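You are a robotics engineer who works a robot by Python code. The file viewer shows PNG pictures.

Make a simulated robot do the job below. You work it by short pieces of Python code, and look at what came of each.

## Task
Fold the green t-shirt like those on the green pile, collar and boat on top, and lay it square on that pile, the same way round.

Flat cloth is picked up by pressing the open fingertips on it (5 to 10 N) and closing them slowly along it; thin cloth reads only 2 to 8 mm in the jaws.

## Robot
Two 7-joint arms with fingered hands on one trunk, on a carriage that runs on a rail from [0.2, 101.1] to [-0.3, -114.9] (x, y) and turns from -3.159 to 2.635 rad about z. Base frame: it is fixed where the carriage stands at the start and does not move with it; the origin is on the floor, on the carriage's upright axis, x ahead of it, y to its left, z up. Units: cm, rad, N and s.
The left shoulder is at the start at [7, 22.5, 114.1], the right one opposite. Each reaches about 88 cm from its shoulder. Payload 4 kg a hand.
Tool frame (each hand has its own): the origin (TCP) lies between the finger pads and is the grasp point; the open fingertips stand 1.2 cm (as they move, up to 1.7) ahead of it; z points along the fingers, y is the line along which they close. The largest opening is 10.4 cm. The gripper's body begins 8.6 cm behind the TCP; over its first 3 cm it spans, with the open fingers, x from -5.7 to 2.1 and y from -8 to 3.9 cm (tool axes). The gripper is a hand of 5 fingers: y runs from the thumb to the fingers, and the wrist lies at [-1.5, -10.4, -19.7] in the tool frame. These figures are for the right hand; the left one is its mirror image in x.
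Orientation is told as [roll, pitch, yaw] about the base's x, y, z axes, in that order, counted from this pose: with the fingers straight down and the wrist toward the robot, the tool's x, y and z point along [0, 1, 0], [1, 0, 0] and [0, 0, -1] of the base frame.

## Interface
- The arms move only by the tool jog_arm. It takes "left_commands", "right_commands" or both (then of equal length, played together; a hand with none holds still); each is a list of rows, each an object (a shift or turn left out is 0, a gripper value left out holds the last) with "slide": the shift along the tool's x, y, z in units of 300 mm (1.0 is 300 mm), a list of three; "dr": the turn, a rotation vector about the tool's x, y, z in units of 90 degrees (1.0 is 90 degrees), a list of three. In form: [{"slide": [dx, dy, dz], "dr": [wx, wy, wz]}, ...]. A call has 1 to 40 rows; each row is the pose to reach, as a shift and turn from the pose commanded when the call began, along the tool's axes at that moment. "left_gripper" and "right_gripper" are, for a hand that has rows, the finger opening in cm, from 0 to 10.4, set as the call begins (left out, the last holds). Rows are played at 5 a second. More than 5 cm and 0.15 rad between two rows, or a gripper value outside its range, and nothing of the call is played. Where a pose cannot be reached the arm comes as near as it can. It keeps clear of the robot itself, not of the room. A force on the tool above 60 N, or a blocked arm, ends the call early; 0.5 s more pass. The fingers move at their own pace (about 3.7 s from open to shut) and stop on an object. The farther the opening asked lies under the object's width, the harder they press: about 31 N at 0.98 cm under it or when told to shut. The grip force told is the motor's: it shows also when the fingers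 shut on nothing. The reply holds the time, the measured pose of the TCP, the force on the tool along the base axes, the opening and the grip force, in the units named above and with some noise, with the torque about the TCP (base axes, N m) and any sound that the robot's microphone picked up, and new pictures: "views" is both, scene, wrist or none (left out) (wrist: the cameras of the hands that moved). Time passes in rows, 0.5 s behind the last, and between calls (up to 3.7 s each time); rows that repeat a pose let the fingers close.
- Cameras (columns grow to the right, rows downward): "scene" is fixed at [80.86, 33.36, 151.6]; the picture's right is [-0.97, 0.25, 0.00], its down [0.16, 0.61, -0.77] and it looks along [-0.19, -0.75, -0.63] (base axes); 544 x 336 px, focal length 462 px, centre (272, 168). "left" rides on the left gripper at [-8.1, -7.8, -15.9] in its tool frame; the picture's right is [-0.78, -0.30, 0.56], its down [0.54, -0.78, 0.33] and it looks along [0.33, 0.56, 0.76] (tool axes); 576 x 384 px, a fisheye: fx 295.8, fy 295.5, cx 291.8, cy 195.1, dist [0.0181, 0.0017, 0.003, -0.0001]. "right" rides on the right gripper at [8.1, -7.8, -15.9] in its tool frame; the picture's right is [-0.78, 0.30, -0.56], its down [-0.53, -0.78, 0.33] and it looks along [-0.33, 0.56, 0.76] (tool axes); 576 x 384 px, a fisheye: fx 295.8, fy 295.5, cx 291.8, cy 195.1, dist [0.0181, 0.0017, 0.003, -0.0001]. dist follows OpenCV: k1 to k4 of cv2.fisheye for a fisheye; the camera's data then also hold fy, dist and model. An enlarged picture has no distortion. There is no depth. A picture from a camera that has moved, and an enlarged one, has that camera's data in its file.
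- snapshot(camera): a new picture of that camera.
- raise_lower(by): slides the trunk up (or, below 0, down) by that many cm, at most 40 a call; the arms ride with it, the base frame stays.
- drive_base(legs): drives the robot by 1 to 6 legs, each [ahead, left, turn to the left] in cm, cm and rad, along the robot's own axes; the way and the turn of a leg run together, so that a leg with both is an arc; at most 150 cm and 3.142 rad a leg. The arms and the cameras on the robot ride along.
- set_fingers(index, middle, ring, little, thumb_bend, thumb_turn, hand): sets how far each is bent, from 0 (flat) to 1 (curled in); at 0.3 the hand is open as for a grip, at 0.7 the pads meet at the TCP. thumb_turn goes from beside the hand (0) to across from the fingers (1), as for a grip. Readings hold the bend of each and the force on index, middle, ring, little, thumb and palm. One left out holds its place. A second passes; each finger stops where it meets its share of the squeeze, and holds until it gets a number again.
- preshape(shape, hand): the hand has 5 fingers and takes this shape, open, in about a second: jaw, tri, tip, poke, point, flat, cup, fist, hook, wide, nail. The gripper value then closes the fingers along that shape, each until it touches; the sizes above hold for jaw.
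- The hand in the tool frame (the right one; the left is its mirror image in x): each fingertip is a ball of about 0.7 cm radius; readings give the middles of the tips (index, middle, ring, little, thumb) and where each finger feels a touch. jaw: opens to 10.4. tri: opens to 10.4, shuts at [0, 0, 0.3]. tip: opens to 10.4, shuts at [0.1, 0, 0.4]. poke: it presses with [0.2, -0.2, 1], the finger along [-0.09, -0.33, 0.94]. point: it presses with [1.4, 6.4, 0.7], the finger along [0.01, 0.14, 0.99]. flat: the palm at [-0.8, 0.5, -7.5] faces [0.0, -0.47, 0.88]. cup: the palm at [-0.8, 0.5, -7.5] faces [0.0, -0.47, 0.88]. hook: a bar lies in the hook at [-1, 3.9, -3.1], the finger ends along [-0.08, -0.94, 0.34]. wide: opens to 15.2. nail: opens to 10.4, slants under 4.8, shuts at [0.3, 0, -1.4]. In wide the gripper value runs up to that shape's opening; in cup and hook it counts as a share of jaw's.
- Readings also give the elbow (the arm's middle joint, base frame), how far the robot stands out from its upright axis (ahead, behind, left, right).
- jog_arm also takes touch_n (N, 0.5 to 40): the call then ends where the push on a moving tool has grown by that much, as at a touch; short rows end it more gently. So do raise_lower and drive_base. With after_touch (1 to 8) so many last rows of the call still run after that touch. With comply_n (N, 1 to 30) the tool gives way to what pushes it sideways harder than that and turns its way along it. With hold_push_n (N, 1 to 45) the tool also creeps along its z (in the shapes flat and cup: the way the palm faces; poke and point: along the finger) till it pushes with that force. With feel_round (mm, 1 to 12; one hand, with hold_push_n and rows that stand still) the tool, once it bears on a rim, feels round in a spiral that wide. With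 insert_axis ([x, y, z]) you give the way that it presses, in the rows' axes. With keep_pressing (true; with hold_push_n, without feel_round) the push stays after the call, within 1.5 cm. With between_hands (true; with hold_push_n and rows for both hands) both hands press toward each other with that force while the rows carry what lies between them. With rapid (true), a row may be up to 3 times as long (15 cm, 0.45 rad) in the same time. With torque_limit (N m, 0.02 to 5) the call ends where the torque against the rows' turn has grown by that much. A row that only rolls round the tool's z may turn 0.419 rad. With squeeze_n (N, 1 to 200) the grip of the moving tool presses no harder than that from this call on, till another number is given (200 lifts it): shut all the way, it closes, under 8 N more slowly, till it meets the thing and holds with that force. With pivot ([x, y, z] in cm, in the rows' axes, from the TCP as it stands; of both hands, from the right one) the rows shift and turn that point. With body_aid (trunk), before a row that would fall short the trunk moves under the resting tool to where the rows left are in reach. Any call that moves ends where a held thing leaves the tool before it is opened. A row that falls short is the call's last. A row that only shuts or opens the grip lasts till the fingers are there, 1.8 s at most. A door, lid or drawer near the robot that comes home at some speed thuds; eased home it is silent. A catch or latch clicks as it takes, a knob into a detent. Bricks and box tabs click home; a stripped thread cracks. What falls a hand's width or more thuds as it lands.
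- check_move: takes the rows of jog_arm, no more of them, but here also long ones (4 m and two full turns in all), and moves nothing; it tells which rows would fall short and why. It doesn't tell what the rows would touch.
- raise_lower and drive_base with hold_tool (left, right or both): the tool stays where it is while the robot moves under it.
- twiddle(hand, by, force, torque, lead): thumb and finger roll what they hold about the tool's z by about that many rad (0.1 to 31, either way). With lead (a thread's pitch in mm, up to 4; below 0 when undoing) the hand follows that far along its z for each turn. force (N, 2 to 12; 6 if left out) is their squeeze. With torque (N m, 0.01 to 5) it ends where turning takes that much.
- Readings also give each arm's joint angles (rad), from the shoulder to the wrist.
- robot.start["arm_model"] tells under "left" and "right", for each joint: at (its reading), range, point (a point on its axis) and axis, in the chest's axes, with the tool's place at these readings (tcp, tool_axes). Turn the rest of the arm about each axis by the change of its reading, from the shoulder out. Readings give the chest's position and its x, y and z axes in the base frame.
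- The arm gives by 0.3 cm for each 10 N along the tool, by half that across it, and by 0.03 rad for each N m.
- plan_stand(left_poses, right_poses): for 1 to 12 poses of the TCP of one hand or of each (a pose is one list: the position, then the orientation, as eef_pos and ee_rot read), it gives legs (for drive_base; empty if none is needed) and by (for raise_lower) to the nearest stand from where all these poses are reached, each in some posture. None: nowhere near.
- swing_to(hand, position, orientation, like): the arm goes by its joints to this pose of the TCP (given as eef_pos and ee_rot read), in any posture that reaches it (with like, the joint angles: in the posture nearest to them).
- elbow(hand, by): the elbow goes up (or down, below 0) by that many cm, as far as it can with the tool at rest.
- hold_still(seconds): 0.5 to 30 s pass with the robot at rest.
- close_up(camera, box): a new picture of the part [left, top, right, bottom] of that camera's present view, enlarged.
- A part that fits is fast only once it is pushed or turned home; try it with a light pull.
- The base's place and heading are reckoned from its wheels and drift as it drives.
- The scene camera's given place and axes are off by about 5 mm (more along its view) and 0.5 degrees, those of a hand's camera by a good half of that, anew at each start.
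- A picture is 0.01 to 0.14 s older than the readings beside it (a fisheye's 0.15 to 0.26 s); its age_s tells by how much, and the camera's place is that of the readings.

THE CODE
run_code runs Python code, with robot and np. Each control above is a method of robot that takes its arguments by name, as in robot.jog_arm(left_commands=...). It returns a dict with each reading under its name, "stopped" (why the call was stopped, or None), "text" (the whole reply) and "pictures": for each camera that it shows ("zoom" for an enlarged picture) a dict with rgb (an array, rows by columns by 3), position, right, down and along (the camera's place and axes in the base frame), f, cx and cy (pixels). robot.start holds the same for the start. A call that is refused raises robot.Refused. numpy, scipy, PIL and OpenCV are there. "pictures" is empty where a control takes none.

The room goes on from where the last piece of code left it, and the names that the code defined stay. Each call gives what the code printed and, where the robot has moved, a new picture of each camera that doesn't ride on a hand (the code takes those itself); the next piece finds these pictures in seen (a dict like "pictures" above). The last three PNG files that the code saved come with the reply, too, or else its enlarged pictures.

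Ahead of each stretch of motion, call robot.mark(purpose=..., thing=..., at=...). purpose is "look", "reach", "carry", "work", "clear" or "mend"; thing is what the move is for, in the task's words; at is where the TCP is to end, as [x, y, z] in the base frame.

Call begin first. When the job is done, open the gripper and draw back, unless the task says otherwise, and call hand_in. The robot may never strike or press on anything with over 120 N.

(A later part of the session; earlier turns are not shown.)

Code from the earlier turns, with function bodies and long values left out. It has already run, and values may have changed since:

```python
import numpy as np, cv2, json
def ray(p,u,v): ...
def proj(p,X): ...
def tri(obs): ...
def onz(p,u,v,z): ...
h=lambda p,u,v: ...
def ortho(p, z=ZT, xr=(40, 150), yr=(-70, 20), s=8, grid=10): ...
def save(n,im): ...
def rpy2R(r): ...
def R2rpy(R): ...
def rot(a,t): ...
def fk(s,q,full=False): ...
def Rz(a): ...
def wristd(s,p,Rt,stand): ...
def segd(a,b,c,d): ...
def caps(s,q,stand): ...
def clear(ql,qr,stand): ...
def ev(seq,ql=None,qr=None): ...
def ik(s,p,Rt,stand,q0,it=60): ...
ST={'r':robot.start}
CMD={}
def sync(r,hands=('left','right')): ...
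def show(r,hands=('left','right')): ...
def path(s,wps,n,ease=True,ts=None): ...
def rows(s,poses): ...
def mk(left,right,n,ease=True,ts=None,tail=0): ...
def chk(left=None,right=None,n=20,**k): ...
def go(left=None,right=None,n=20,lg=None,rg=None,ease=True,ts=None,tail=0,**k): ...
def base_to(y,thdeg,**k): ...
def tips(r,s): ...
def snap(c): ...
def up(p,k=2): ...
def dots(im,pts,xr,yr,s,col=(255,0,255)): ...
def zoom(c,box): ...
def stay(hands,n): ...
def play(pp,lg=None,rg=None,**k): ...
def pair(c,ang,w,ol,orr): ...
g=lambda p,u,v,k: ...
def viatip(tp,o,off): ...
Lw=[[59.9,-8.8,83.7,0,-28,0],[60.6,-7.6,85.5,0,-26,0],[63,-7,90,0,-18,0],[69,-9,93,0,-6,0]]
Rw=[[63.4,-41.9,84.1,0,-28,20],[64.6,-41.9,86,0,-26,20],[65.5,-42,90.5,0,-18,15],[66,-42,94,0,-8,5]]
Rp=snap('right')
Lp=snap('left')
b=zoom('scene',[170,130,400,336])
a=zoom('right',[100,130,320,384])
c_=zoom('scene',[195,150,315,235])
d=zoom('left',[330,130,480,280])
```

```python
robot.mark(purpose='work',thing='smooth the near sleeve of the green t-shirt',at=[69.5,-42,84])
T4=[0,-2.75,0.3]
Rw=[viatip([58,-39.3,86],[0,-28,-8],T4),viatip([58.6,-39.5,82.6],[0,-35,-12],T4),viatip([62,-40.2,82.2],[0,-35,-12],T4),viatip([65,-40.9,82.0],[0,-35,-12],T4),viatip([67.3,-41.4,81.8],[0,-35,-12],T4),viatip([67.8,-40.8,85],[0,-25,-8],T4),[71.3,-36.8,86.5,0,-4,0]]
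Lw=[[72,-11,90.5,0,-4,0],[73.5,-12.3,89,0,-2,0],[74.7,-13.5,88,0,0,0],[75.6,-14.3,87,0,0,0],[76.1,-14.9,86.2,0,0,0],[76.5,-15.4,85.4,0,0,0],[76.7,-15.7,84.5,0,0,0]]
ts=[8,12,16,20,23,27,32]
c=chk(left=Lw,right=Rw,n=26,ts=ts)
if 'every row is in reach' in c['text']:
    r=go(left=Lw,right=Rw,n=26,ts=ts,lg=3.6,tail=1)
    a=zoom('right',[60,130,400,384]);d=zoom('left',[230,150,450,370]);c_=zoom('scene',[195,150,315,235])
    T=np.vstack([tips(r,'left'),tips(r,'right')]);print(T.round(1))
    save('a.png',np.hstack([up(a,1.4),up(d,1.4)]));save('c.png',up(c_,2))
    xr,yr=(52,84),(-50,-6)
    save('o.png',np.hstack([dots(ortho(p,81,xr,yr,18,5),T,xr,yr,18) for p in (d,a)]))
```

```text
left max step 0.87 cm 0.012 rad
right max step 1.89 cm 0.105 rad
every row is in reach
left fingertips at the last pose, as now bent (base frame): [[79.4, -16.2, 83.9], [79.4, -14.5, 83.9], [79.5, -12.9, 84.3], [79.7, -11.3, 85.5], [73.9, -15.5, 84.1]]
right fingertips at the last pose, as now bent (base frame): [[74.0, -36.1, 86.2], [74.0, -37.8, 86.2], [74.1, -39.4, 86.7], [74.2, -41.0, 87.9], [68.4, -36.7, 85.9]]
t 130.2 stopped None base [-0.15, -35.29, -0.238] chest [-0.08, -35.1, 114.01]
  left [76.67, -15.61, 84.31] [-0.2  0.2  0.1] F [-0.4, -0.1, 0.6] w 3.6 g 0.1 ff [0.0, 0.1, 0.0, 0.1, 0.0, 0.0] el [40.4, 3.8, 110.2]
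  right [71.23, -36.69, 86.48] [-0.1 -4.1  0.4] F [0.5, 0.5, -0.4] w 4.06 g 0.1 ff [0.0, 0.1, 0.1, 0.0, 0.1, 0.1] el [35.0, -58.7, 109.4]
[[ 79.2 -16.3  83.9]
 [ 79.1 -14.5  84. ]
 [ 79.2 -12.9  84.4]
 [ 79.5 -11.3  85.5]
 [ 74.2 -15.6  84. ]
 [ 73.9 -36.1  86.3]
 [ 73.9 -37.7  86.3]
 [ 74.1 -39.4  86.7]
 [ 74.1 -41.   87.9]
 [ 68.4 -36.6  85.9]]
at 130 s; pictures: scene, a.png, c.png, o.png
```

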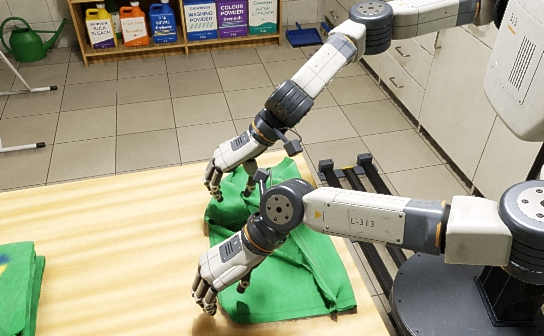

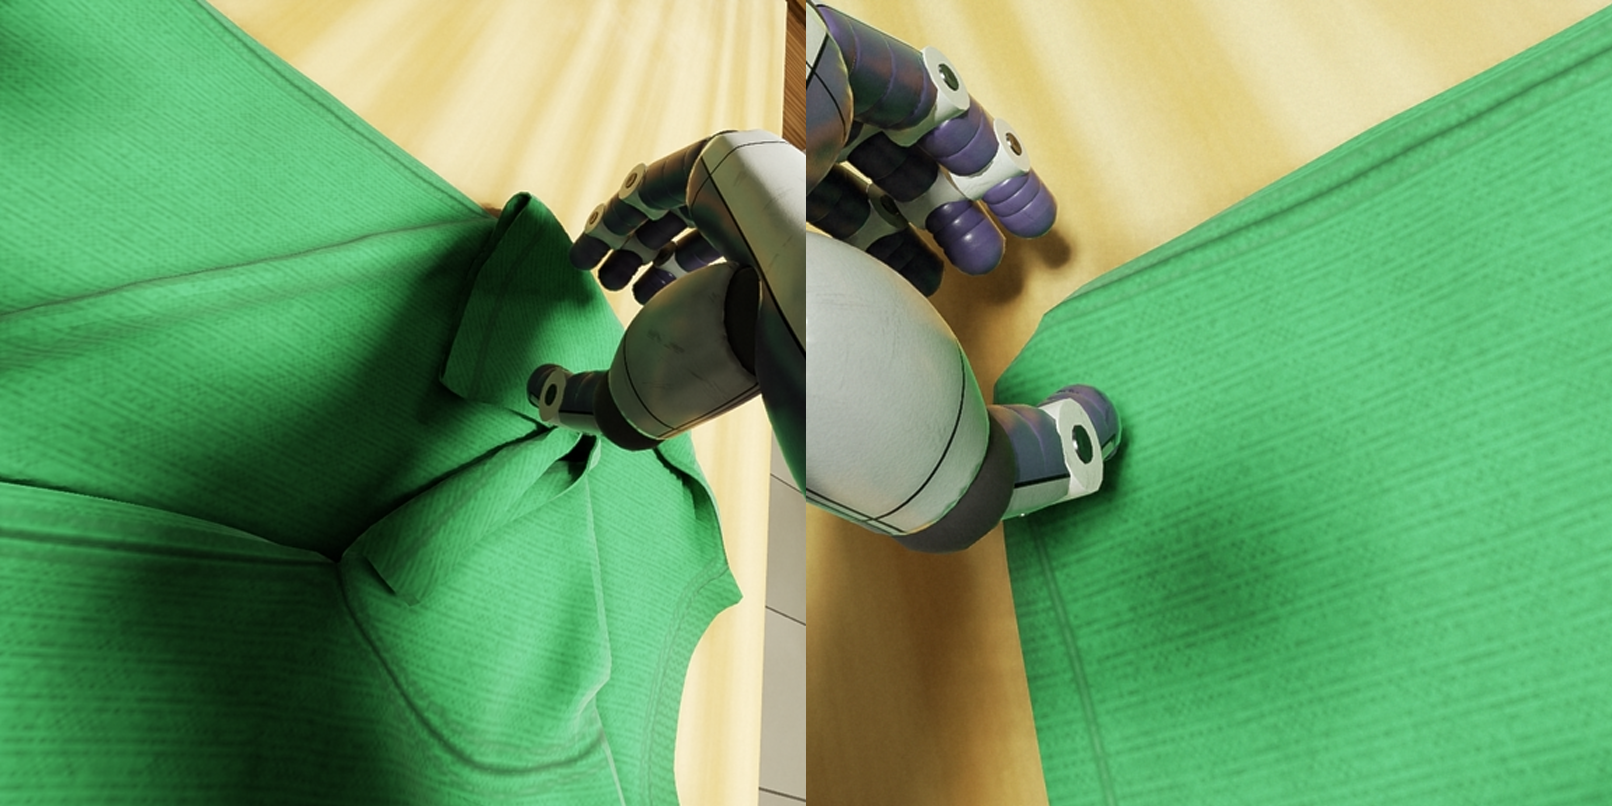

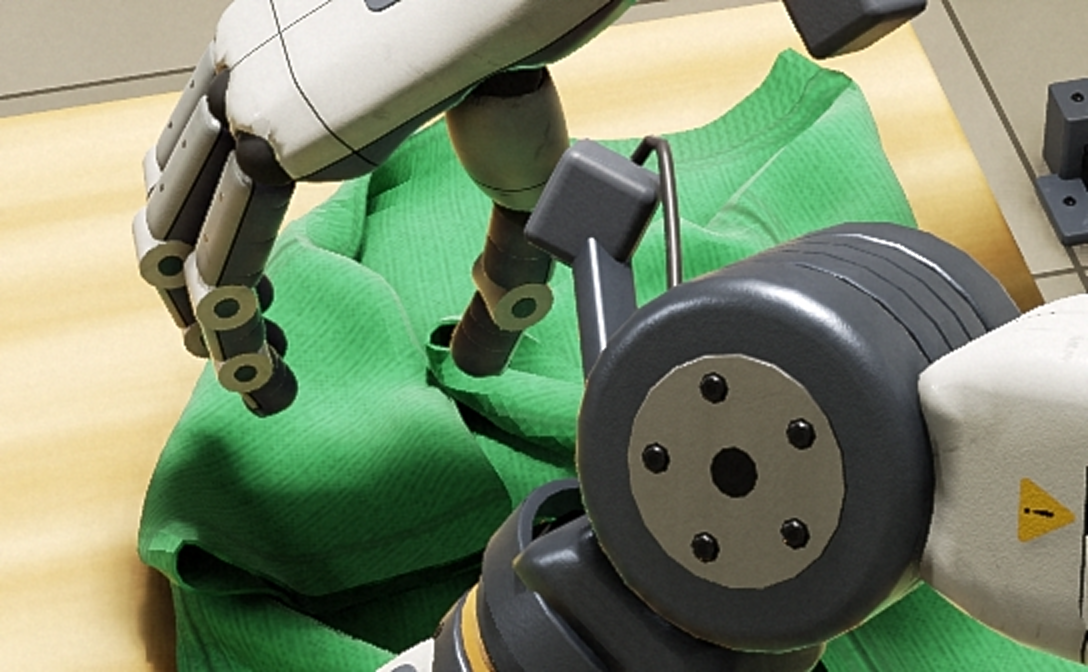

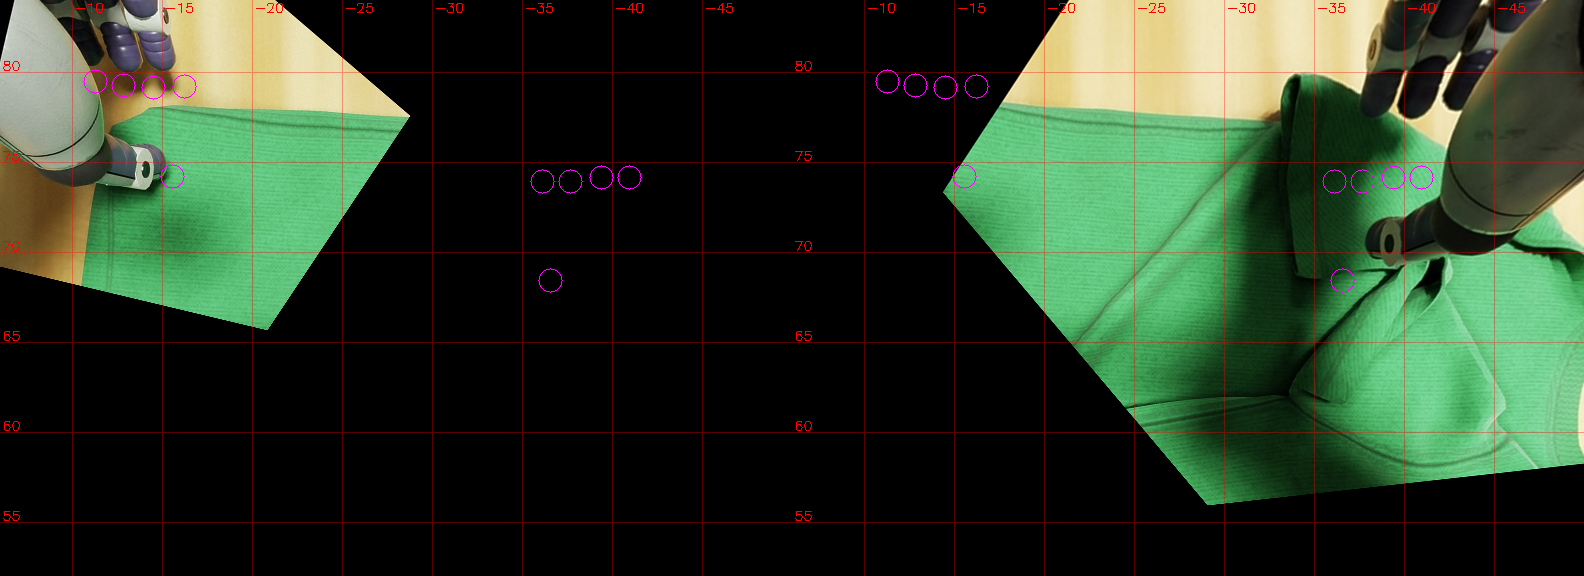

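```python
robot.mark(purpose='reach',thing='far side of the green t-shirt',at=[76.6,-15.7,81.4])
r=go(left=[[76.6,-15.7,82.2,0,0,0]],right=[[71.7,-35.9,82.6,0,0,0]],n=5,rg=3.1)
r=go(left=[[76.6,-15.7,81.6,0,0,0]],right=[[71.7,-35.9,81.9,0,0,0]],n=2,ease=False,tail=4,hold_push_n=6)
r=play(stay(['left','right'],9),lg=0,rg=0,hold_push_n=6)
robot.mark(purpose='work',thing='fold the far side of the green t-shirt',at=[67,-15.5,83.5])
r=go(left=[[76.0,-15.6,83.6,0,2,0],[74,-15.5,85.3,0,6,0]],right=[[71.3,-36.3,85,0,0,5],[69.5,-37.8,88.3,0,3,16]],n=7,ts=[1,2])
a=zoom('right',[60,130,400,384]);d=zoom('left',[230,150,560,384]);c_=zoom('scene',[170,130,400,336])
save('a.png',np.hstack([up(d,1.4),up(a,1.4)]));save('c.png',up(c_,2))
```

```text
t 131.7 stopped None base [-0.15, -35.29, -0.238] chest [-0.08, -35.09, 114.01]
  left [76.57, -15.63, 82.03] [-0.2  0.2  0. ] F [-0.3, 0.0, 0.3] w 3.6 g 0.1 ff [0.0, 0.0, 0.0, 0.0, 0.0, 0.0] el [40.4, 3.5, 109.2]
  right [71.68, -35.85, 82.54] [-0.4 -0.1  0.4] F [-0.1, 0.6, -0.2] w 3.18 g 0.1 ff [0.0, 0.0, 0.0, 0.0, 0.1, 0.0] el [34.4, -54.1, 107.4]
t 133.5 stopped None base [-0.15, -35.29, -0.238] chest [-0.23, -35.11, 114.01]
  left [76.54, -15.67, 81.36] [-0.2  0.2  0.1] F [0.6, 0.4, 5.1] w 3.64 g 0.0 ff [0.0, 0.0, 0.0, 0.1, 0.0, 0.1] el [40.5, 3.2, 108.8]
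  right [71.6, -35.83, 81.48] [-0.4 -0.4  0.4] F [1.0, -0.7, 6.2] w 2.9 g 0.1 ff [0.1, 0.0, 0.0, 0.1, 0.0, 0.1] el [34.2, -53.6, 106.8]
t 137.0 stopped None base [-0.15, -35.29, -0.238] chest [-0.31, -35.12, 114.01]
  left [76.47, -15.69, 81.35] [-0.3  0.   0. ] F [-1.6, 0.1, 5.6] w 0.0 g 30.5 ff [0.1, 0.0, 0.0, 0.0, 0.0, 0.1] el [40.4, 3.3, 108.8]
  right [71.56, -35.88, 81.54] [-0.4 -0.3  0.4] F [-1.0, -0.5, 6.7] w 0.0 g 31.3 ff [0.1, 0.1, 0.1, 0.1, 0.0, 0.0] el [34.2, -53.6, 106.8]
t 138.9 stopped None base [-0.15, -35.29, -0.238] chest [-0.08, -35.08, 114.01]
  left [74.1, -15.52, 84.96] [0.2 6.5 0. ] F [-0.8, -1.8, 1.0] w 0.0 g 30.6 ff [0.0, 0.0, 0.0, 0.1, 0.0, 0.1] el [40.1, 4.2, 110.6]
  right [69.62, -37.76, 87.91] [ 0.1  2.9 15.7] F [0.3, 1.9, -1.1] w 0.0 g 30.9 ff [0.1, 0.1, 0.0, 0.0, 0.0, 0.0] el [35.0, -60.6, 109.3]
at 139 s; pictures: scene, a.png, c.png
```

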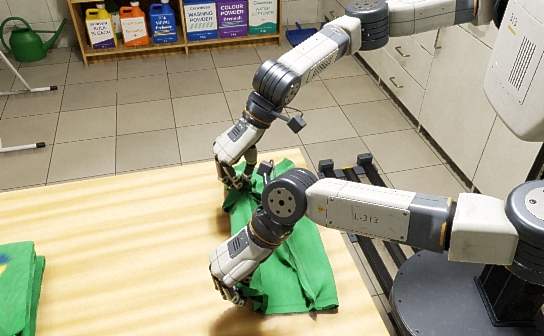

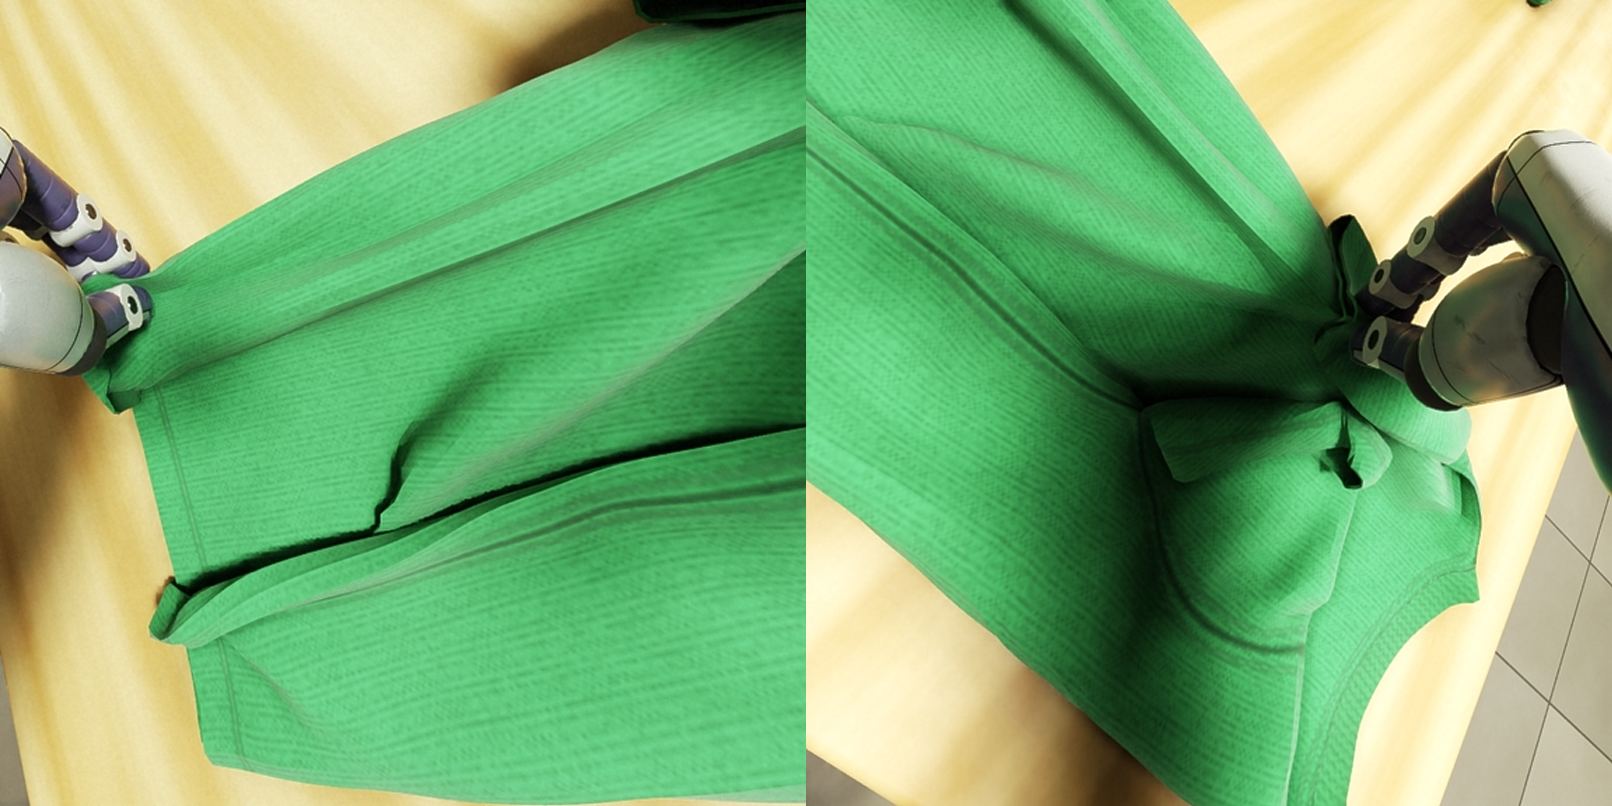

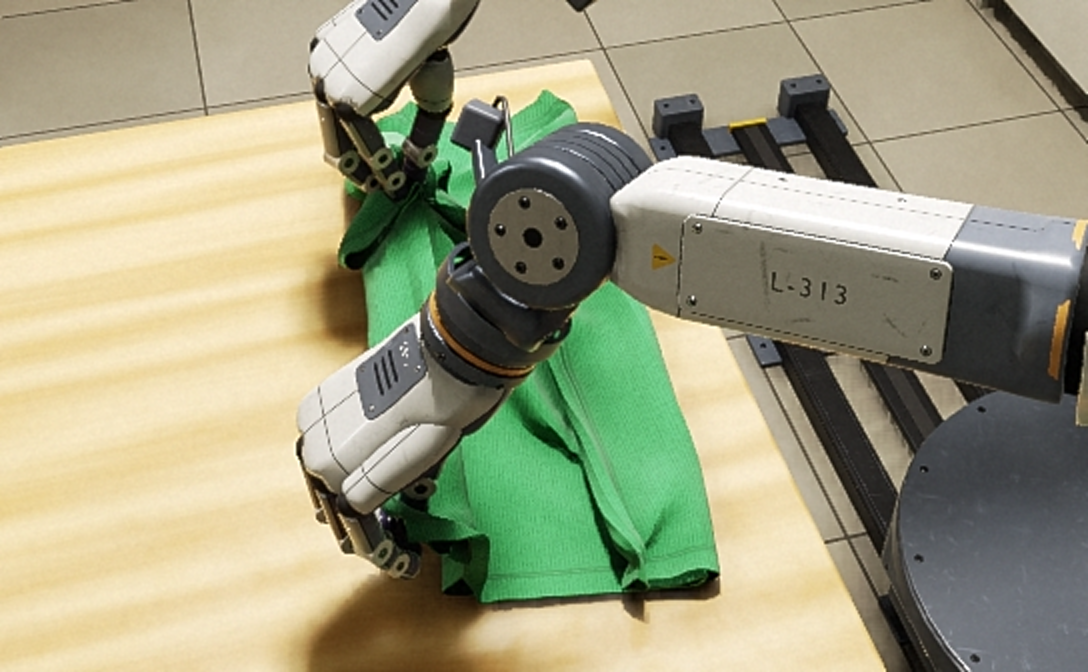

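```python
robot.mark(purpose='mend',thing='far sleeve of the green t-shirt',at=[72.8,-36,81.7])
sync(ST['r'])
r=go(left=[[76.5,-15.7,84,0,3,0],[78,-15.8,82.6,0,0,0]],right=[[71.7,-36.6,85,0,0,6],[72.8,-36,81.75,0,0,0]],n=8,ts=[1,2])
Rw=[[72.8,-36,81.8,0,0,0],[72.3,-36.2,83,0,-2,0],[70,-38,88.5,0,-10,0]]
r=go(right=Rw,n=13,ts=[7,9,13],ease=False,rg=3.6,tail=1)
a=zoom('right',[60,130,400,384]);d=zoom('left',[230,100,576,384]);c_=zoom('scene',[170,130,400,336])
save('a.png',np.hstack([up(d,1.4),up(a,1.4)]));save('c.png',up(c_,2))
```

```text
t 140.9 stopped None base [-0.15, -35.29, -0.238] chest [-0.09, -35.1, 114.01]
  left [77.88, -15.78, 82.67] [-0.3  0.1  0. ] F [-0.5, 0.0, 0.5] w 0.0 g 30.9 ff [0.1, 0.0, 0.1, 0.0, 0.0, 0.1] el [40.9, 2.6, 108.9]
  right [72.55, -36.09, 82.42] [0.1 0.4 1.6] F [0.0, 0.6, 0.2] w 0.0 g 30.8 ff [0.0, 0.1, 0.0, 0.0, 0.1, 0.0] el [34.1, -52.3, 107.21]
t 141.8 stopped None base [-0.15, -35.29, -0.238] chest [-0.08, -35.09, 114.01]
  right [72.57, -36.11, 82.43] [0.1 0.3 1.6] F [-0.1, 0.4, -0.1] w 3.57 g 0.1 ff [0.0, 0.1, 0.0, 0.0, 0.0, 0.0] el [34.1, -52.3, 107.21]
at 142 s; pictures: scene, a.png, c.png
```

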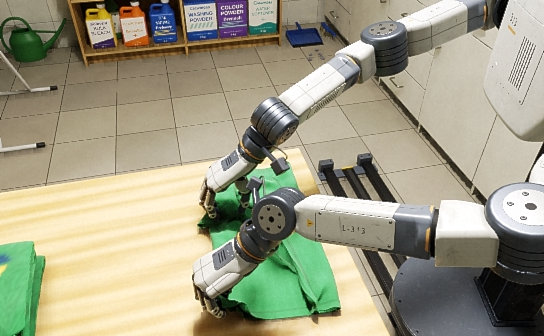

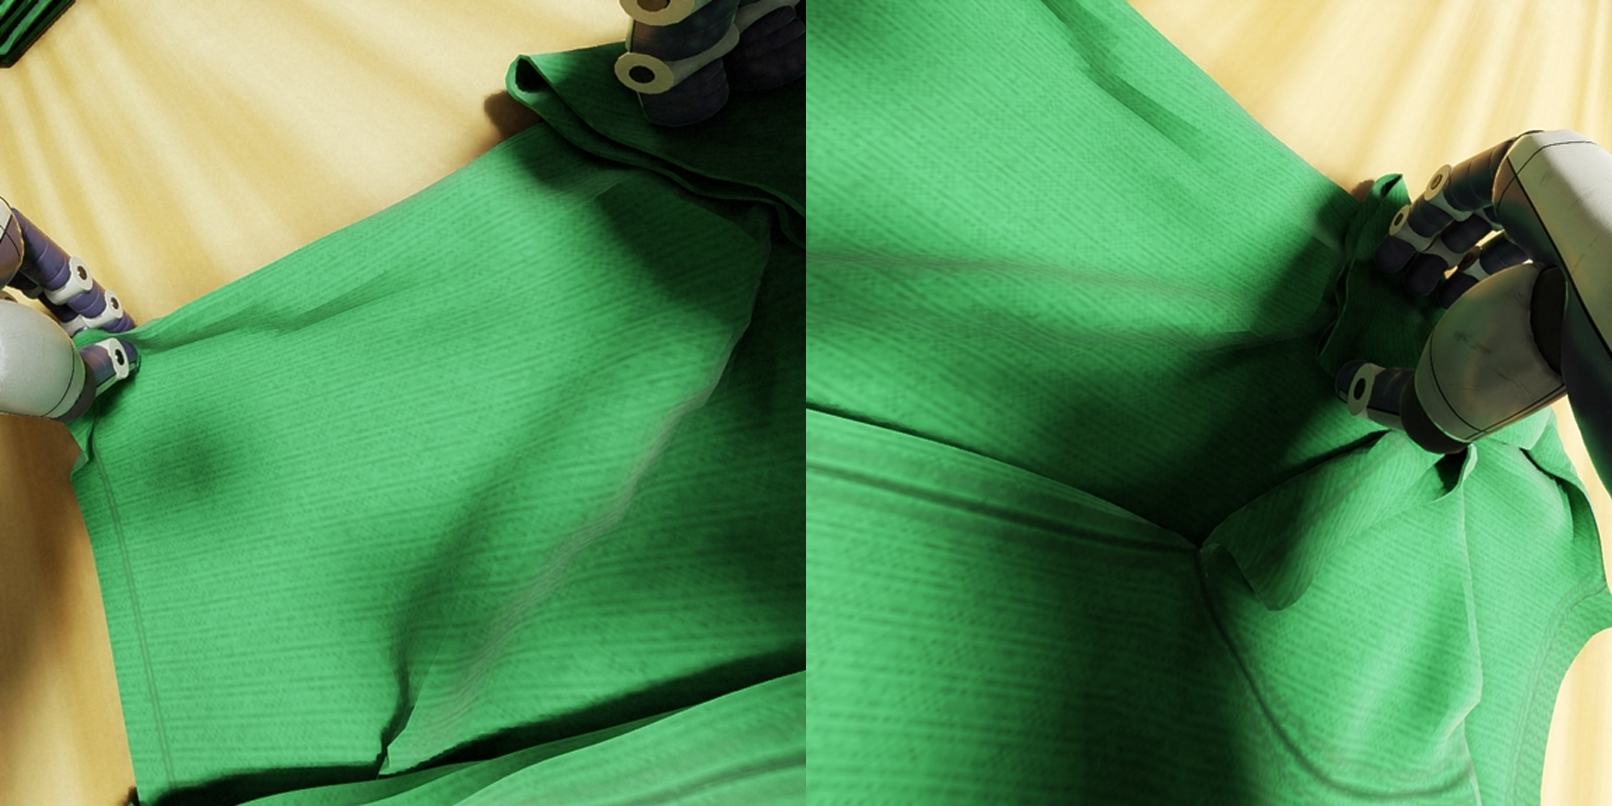

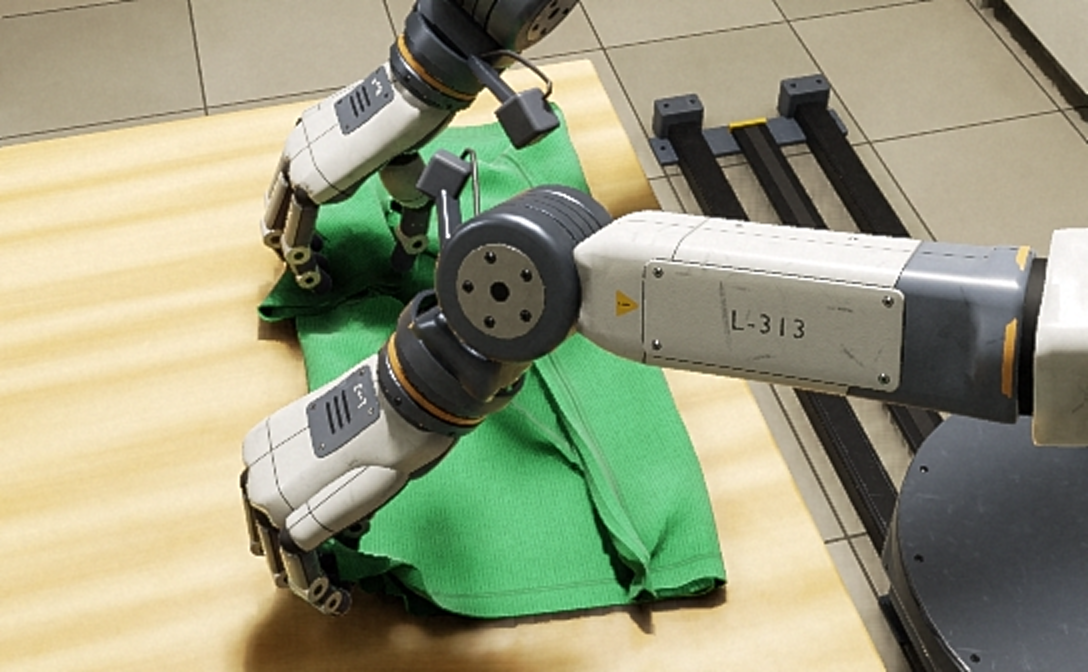

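```python
def play(pp,lg=None,rg=None,**k):
    a={s+'_commands':rows(s,pp[s]) for s in pp}
    if lg is not None:a['left_gripper']=lg
    if rg is not None:a['right_gripper']=rg
    r=robot.jog_arm(**a,**k)
    for s in pp:
        if r['stopped'] or 'hold_push_n' in k or np.linalg.norm(np.array(r[s+'_eef_pos'])-pp[s][-1][0])>0.25: sync(r,[s])
        else: CMD[s]=pp[s][-1]
    show(r,list(pp));extra(r);return r
def extra(r):
    known=tuple(k for k in robot.start.keys())
    for l in r['text'].splitlines():
        if l.split(':')[0] not in known: print('  >>',l)
extra(r)
sync(ST['r'])
robot.mark(purpose='reach',thing='far sleeve of the green t-shirt',at=[71.8,-35.9,82])
r=go(right=[[71.8,-35.9,81.95,0,0,0]],n=2,ease=False)
r=play(stay(['right'],8),rg=0)
robot.mark(purpose='work',thing='fold the far side of the green t-shirt',at=[60,-40.5,85])
r=go(right=[[71.0,-36.5,85.3,0,0,6]],n=4)
a=zoom('right',[160,160,380,380]);d=zoom('left',[400,40,576,220]);c_=zoom('scene',[190,150,290,240])
save('a.png',np.hstack([up(d,1.4),up(a,1.4)]));save('c.png',up(c_,2))
```

```text
>> right hand out of reach, approached as far as the arm can: row 2 (row 2: the arm would meet the robot's body; short by 0.4 cm and 0.0 rad)
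  >> right joints allow a turn about the tool's z of: [0.0, -0.349]
t 142.7 stopped None base [-0.15, -35.29, -0.238] chest [-0.09, -35.1, 114.01]
  right [71.8, -35.96, 81.87] [-0.1 -0.3 -0.3] F [0.5, 0.3, -0.4] w 3.74 g 0.0 ff [0.1, 0.1, 0.0, 0.0, 0.1, 0.0] el [34.2, -53.8, 106.7]
  >> right joints allow a turn about the tool's z of: [0.0, -0.524]
t 146.5 stopped None base [-0.15, -35.29, -0.238] chest [-0.11, -35.09, 114.01]
  right [71.79, -35.95, 81.95] [-0.1 -0.2 -0.3] F [0.4, -0.3, 1.1] w 0.0 g 31.1 ff [0.0, 0.0, 0.0, 0.0, 0.0, 0.0] el [34.2, -53.8, 106.8]
  >> left_mean force: [-0.61, -0.05, 0.58]
  >> right_mean force: [0.5, 0.14, 0.32]
  >> right joints allow a turn about the tool's z of: [0.0, -0.524]
t 147.9 stopped None base [-0.15, -35.29, -0.238] chest [-0.08, -35.08, 113.92]
  right [71.02, -36.45, 85.31] [0.  0.  5.6] F [0.3, 0.8, -0.7] w 0.0 g 31.4 ff [0.1, 0.1, 0.0, 0.0, 0.1, 0.0] el [34.9, -57.6, 108.5]
  >> right joints allow a turn about the tool's z of: [0.349, -0.698]
at 148 s; pictures: scene, a.png, c.png
```

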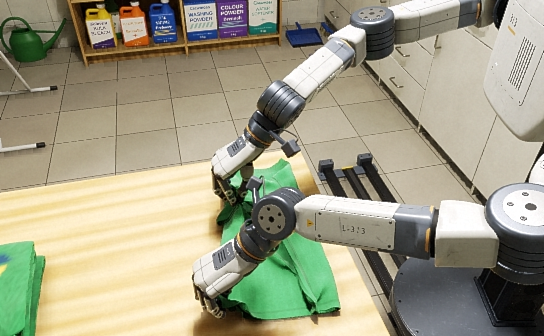

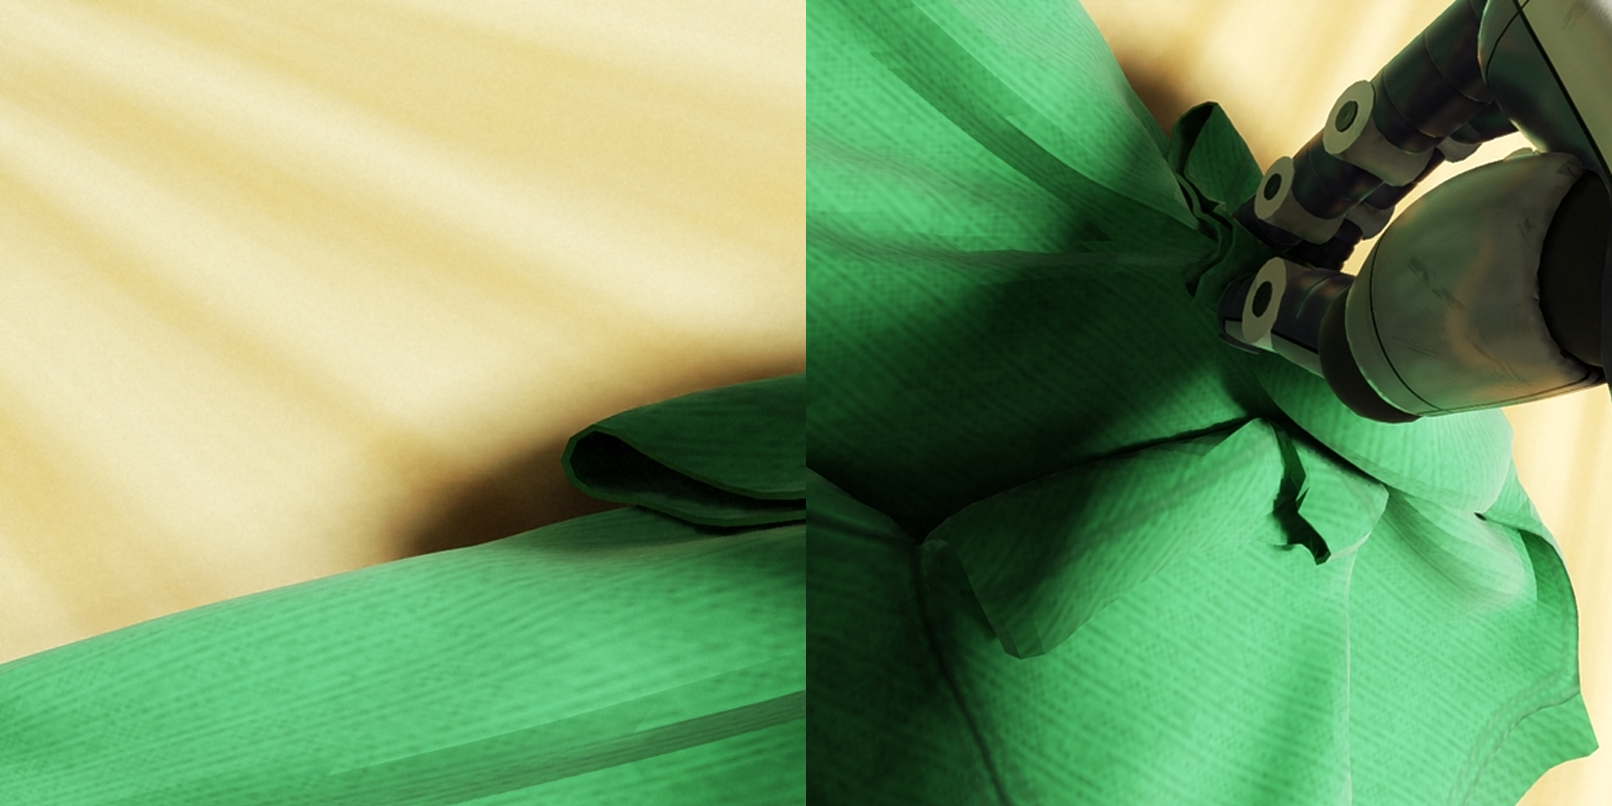

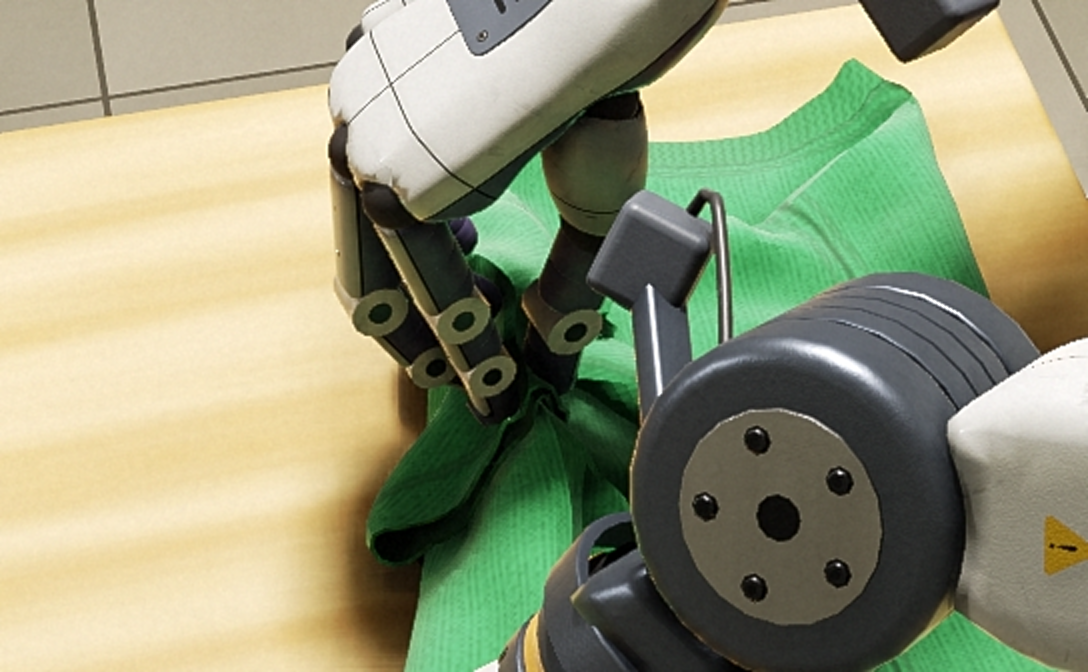

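```python
robot.mark(purpose='mend',thing='far sleeve of the green t-shirt',at=[70.5,-39.5,86])
r=play(stay(['right'],3),rg=0,squeeze_n=1.2)
r=go(right=[[70.6,-39.3,85.8,0,0,10]],n=8,ease=False,tail=1)
a=zoom('right',[160,160,380,380]);d=zoom('left',[230,60,576,384]);c_=zoom('scene',[190,150,290,240])
save('a.png',np.hstack([up(d,1.4),up(a,1.4)]));save('c.png',up(c_,2))
```

```text
t 149.3 stopped None base [-0.15, -35.29, -0.238] chest [-0.08, -35.09, 113.92]
  right [71.02, -36.46, 85.29] [0.  0.1 5.6] F [0.3, 0.8, -0.4] w 0.0 g 1.8 ff [0.0, 0.1, 0.1, 0.1, 0.1, 0.0] el [34.9, -57.5, 108.5]
  >> left_mean force: [-0.74, -0.46, 0.62]
  >> right_mean force: [0.28, 0.77, -0.46]
  >> right joints allow a turn about the tool's z of: [0.349, -0.698]
t 151.4 stopped None base [-0.15, -35.29, -0.238] chest [-0.08, -35.1, 113.92]
  right [70.61, -39.24, 85.72] [ 0.  -0.2  9.7] F [0.5, 2.5, -1.0] w 0.0 g 1.2 ff [0.0, 0.0, 0.1, 0.0, 0.0, 0.1] el [34.8, -61.4, 108.4]
  >> right joints allow a turn about the tool's z of: [0.698, -0.698]
at 151 s; pictures: scene, a.png, c.png
```

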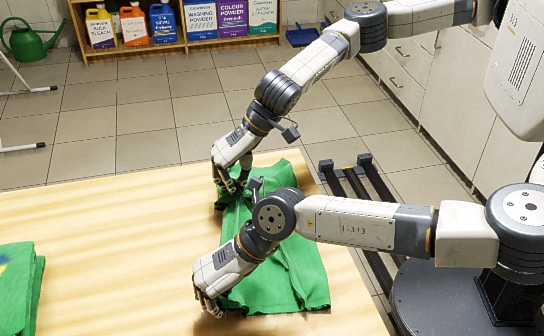

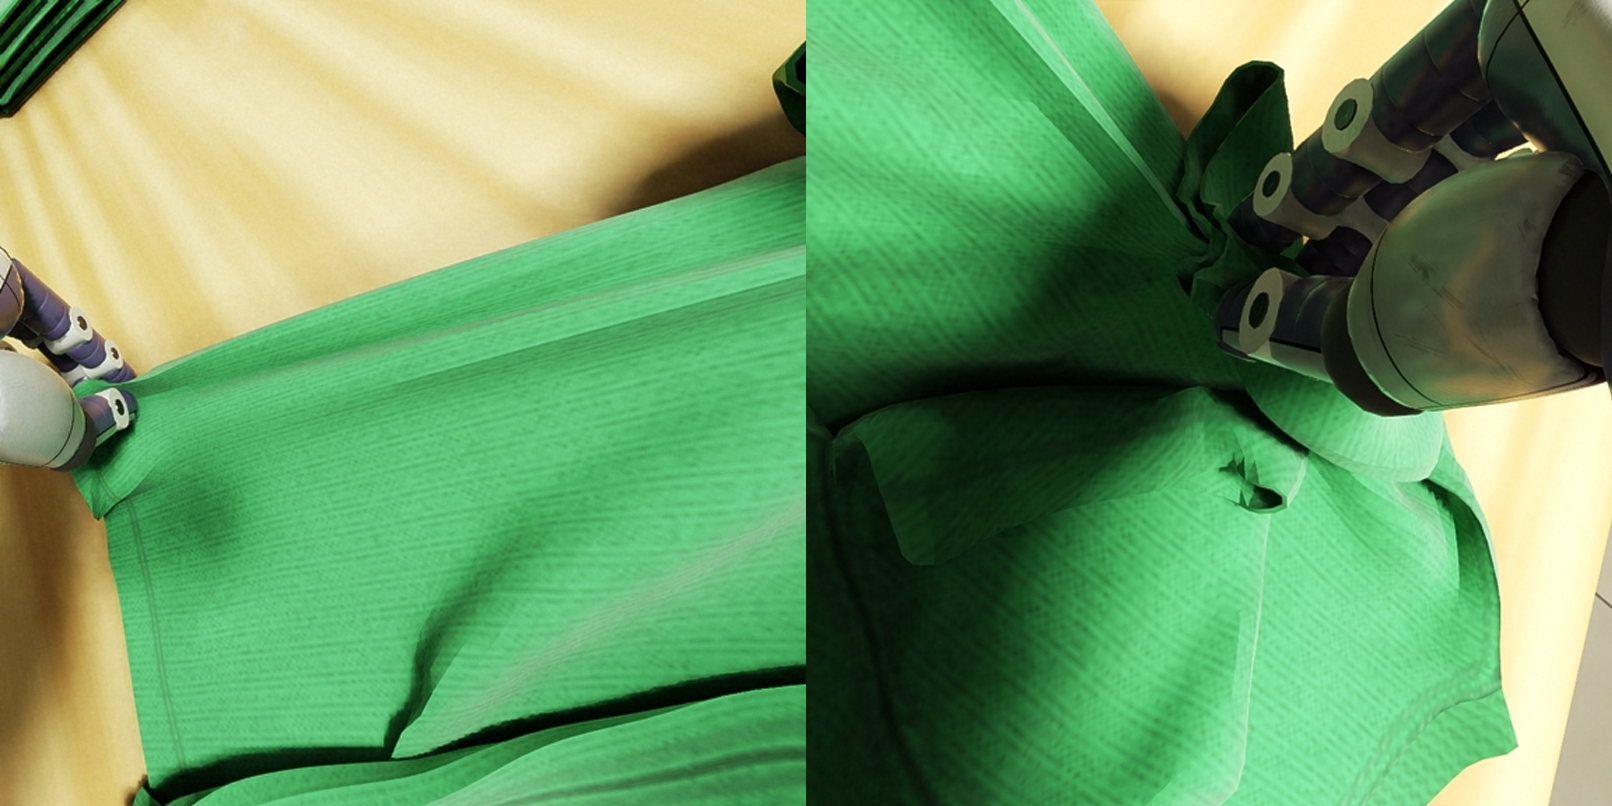

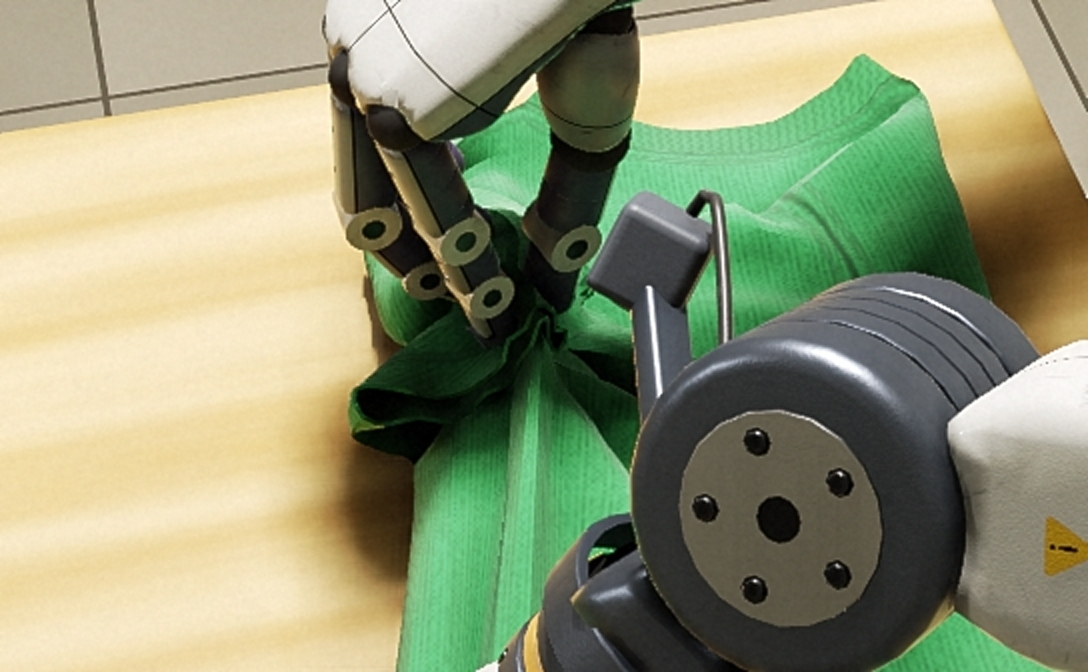

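```python
r=go(right=[[72.5,-36.3,83.6,0,-14,0]],n=5,squeeze_n=200)
robot.mark(purpose='clear',thing='far sleeve of the green t-shirt',at=[68,-41,90])
Rw=[[72.5,-36.4,83.9,0,-16,0],[71.8,-37,85.5,0,-19,0],[68,-41,90,0,-30,0]]
r=go(right=Rw,n=12,ts=[4,7,12],ease=False,rg=5,tail=1)
a=zoom('right',[140,130,400,384]);d=zoom('left',[300,0,576,300]);c_=zoom('scene',[190,150,290,240])
save('a.png',np.hstack([up(d,1.4),up(a,1.4)]));save('c.png',up(c_,2))
save('o.png',np.hstack([ortho(p,81.3,(52,84),(-56,-26),22,5) for p in (c_,a)]))
```

```text
t 152.9 stopped None base [-0.15, -35.29, -0.238] chest [-0.08, -35.1, 113.9]
  right [72.49, -36.28, 83.55] [ -0.1 -14.    0. ] F [0.1, -0.1, -0.5] w 0.0 g 31.1 ff [0.0, 0.1, 0.1, 0.0, 0.0, 0.0] el [34.3, -59.1, 105.7]
  >> right joints allow a turn about the tool's z of: [0.349, -0.524]
t 156.1 stopped None base [-0.15, -35.29, -0.238] chest [-0.07, -35.07, 113.91]
  right [67.97, -40.98, 90.03] [ -0.1 -30.   -0.3] F [-0.1, 0.2, -0.7] w 5.04 g 0.0 ff [0.1, 0.0, 0.1, 0.1, 0.0, 0.0] el [32.6, -69.6, 106.3]
  >> right joints allow a turn about the tool's z of: [1.396, -1.222]
at 156 s; pictures: scene, a.png, c.png, o.png
```

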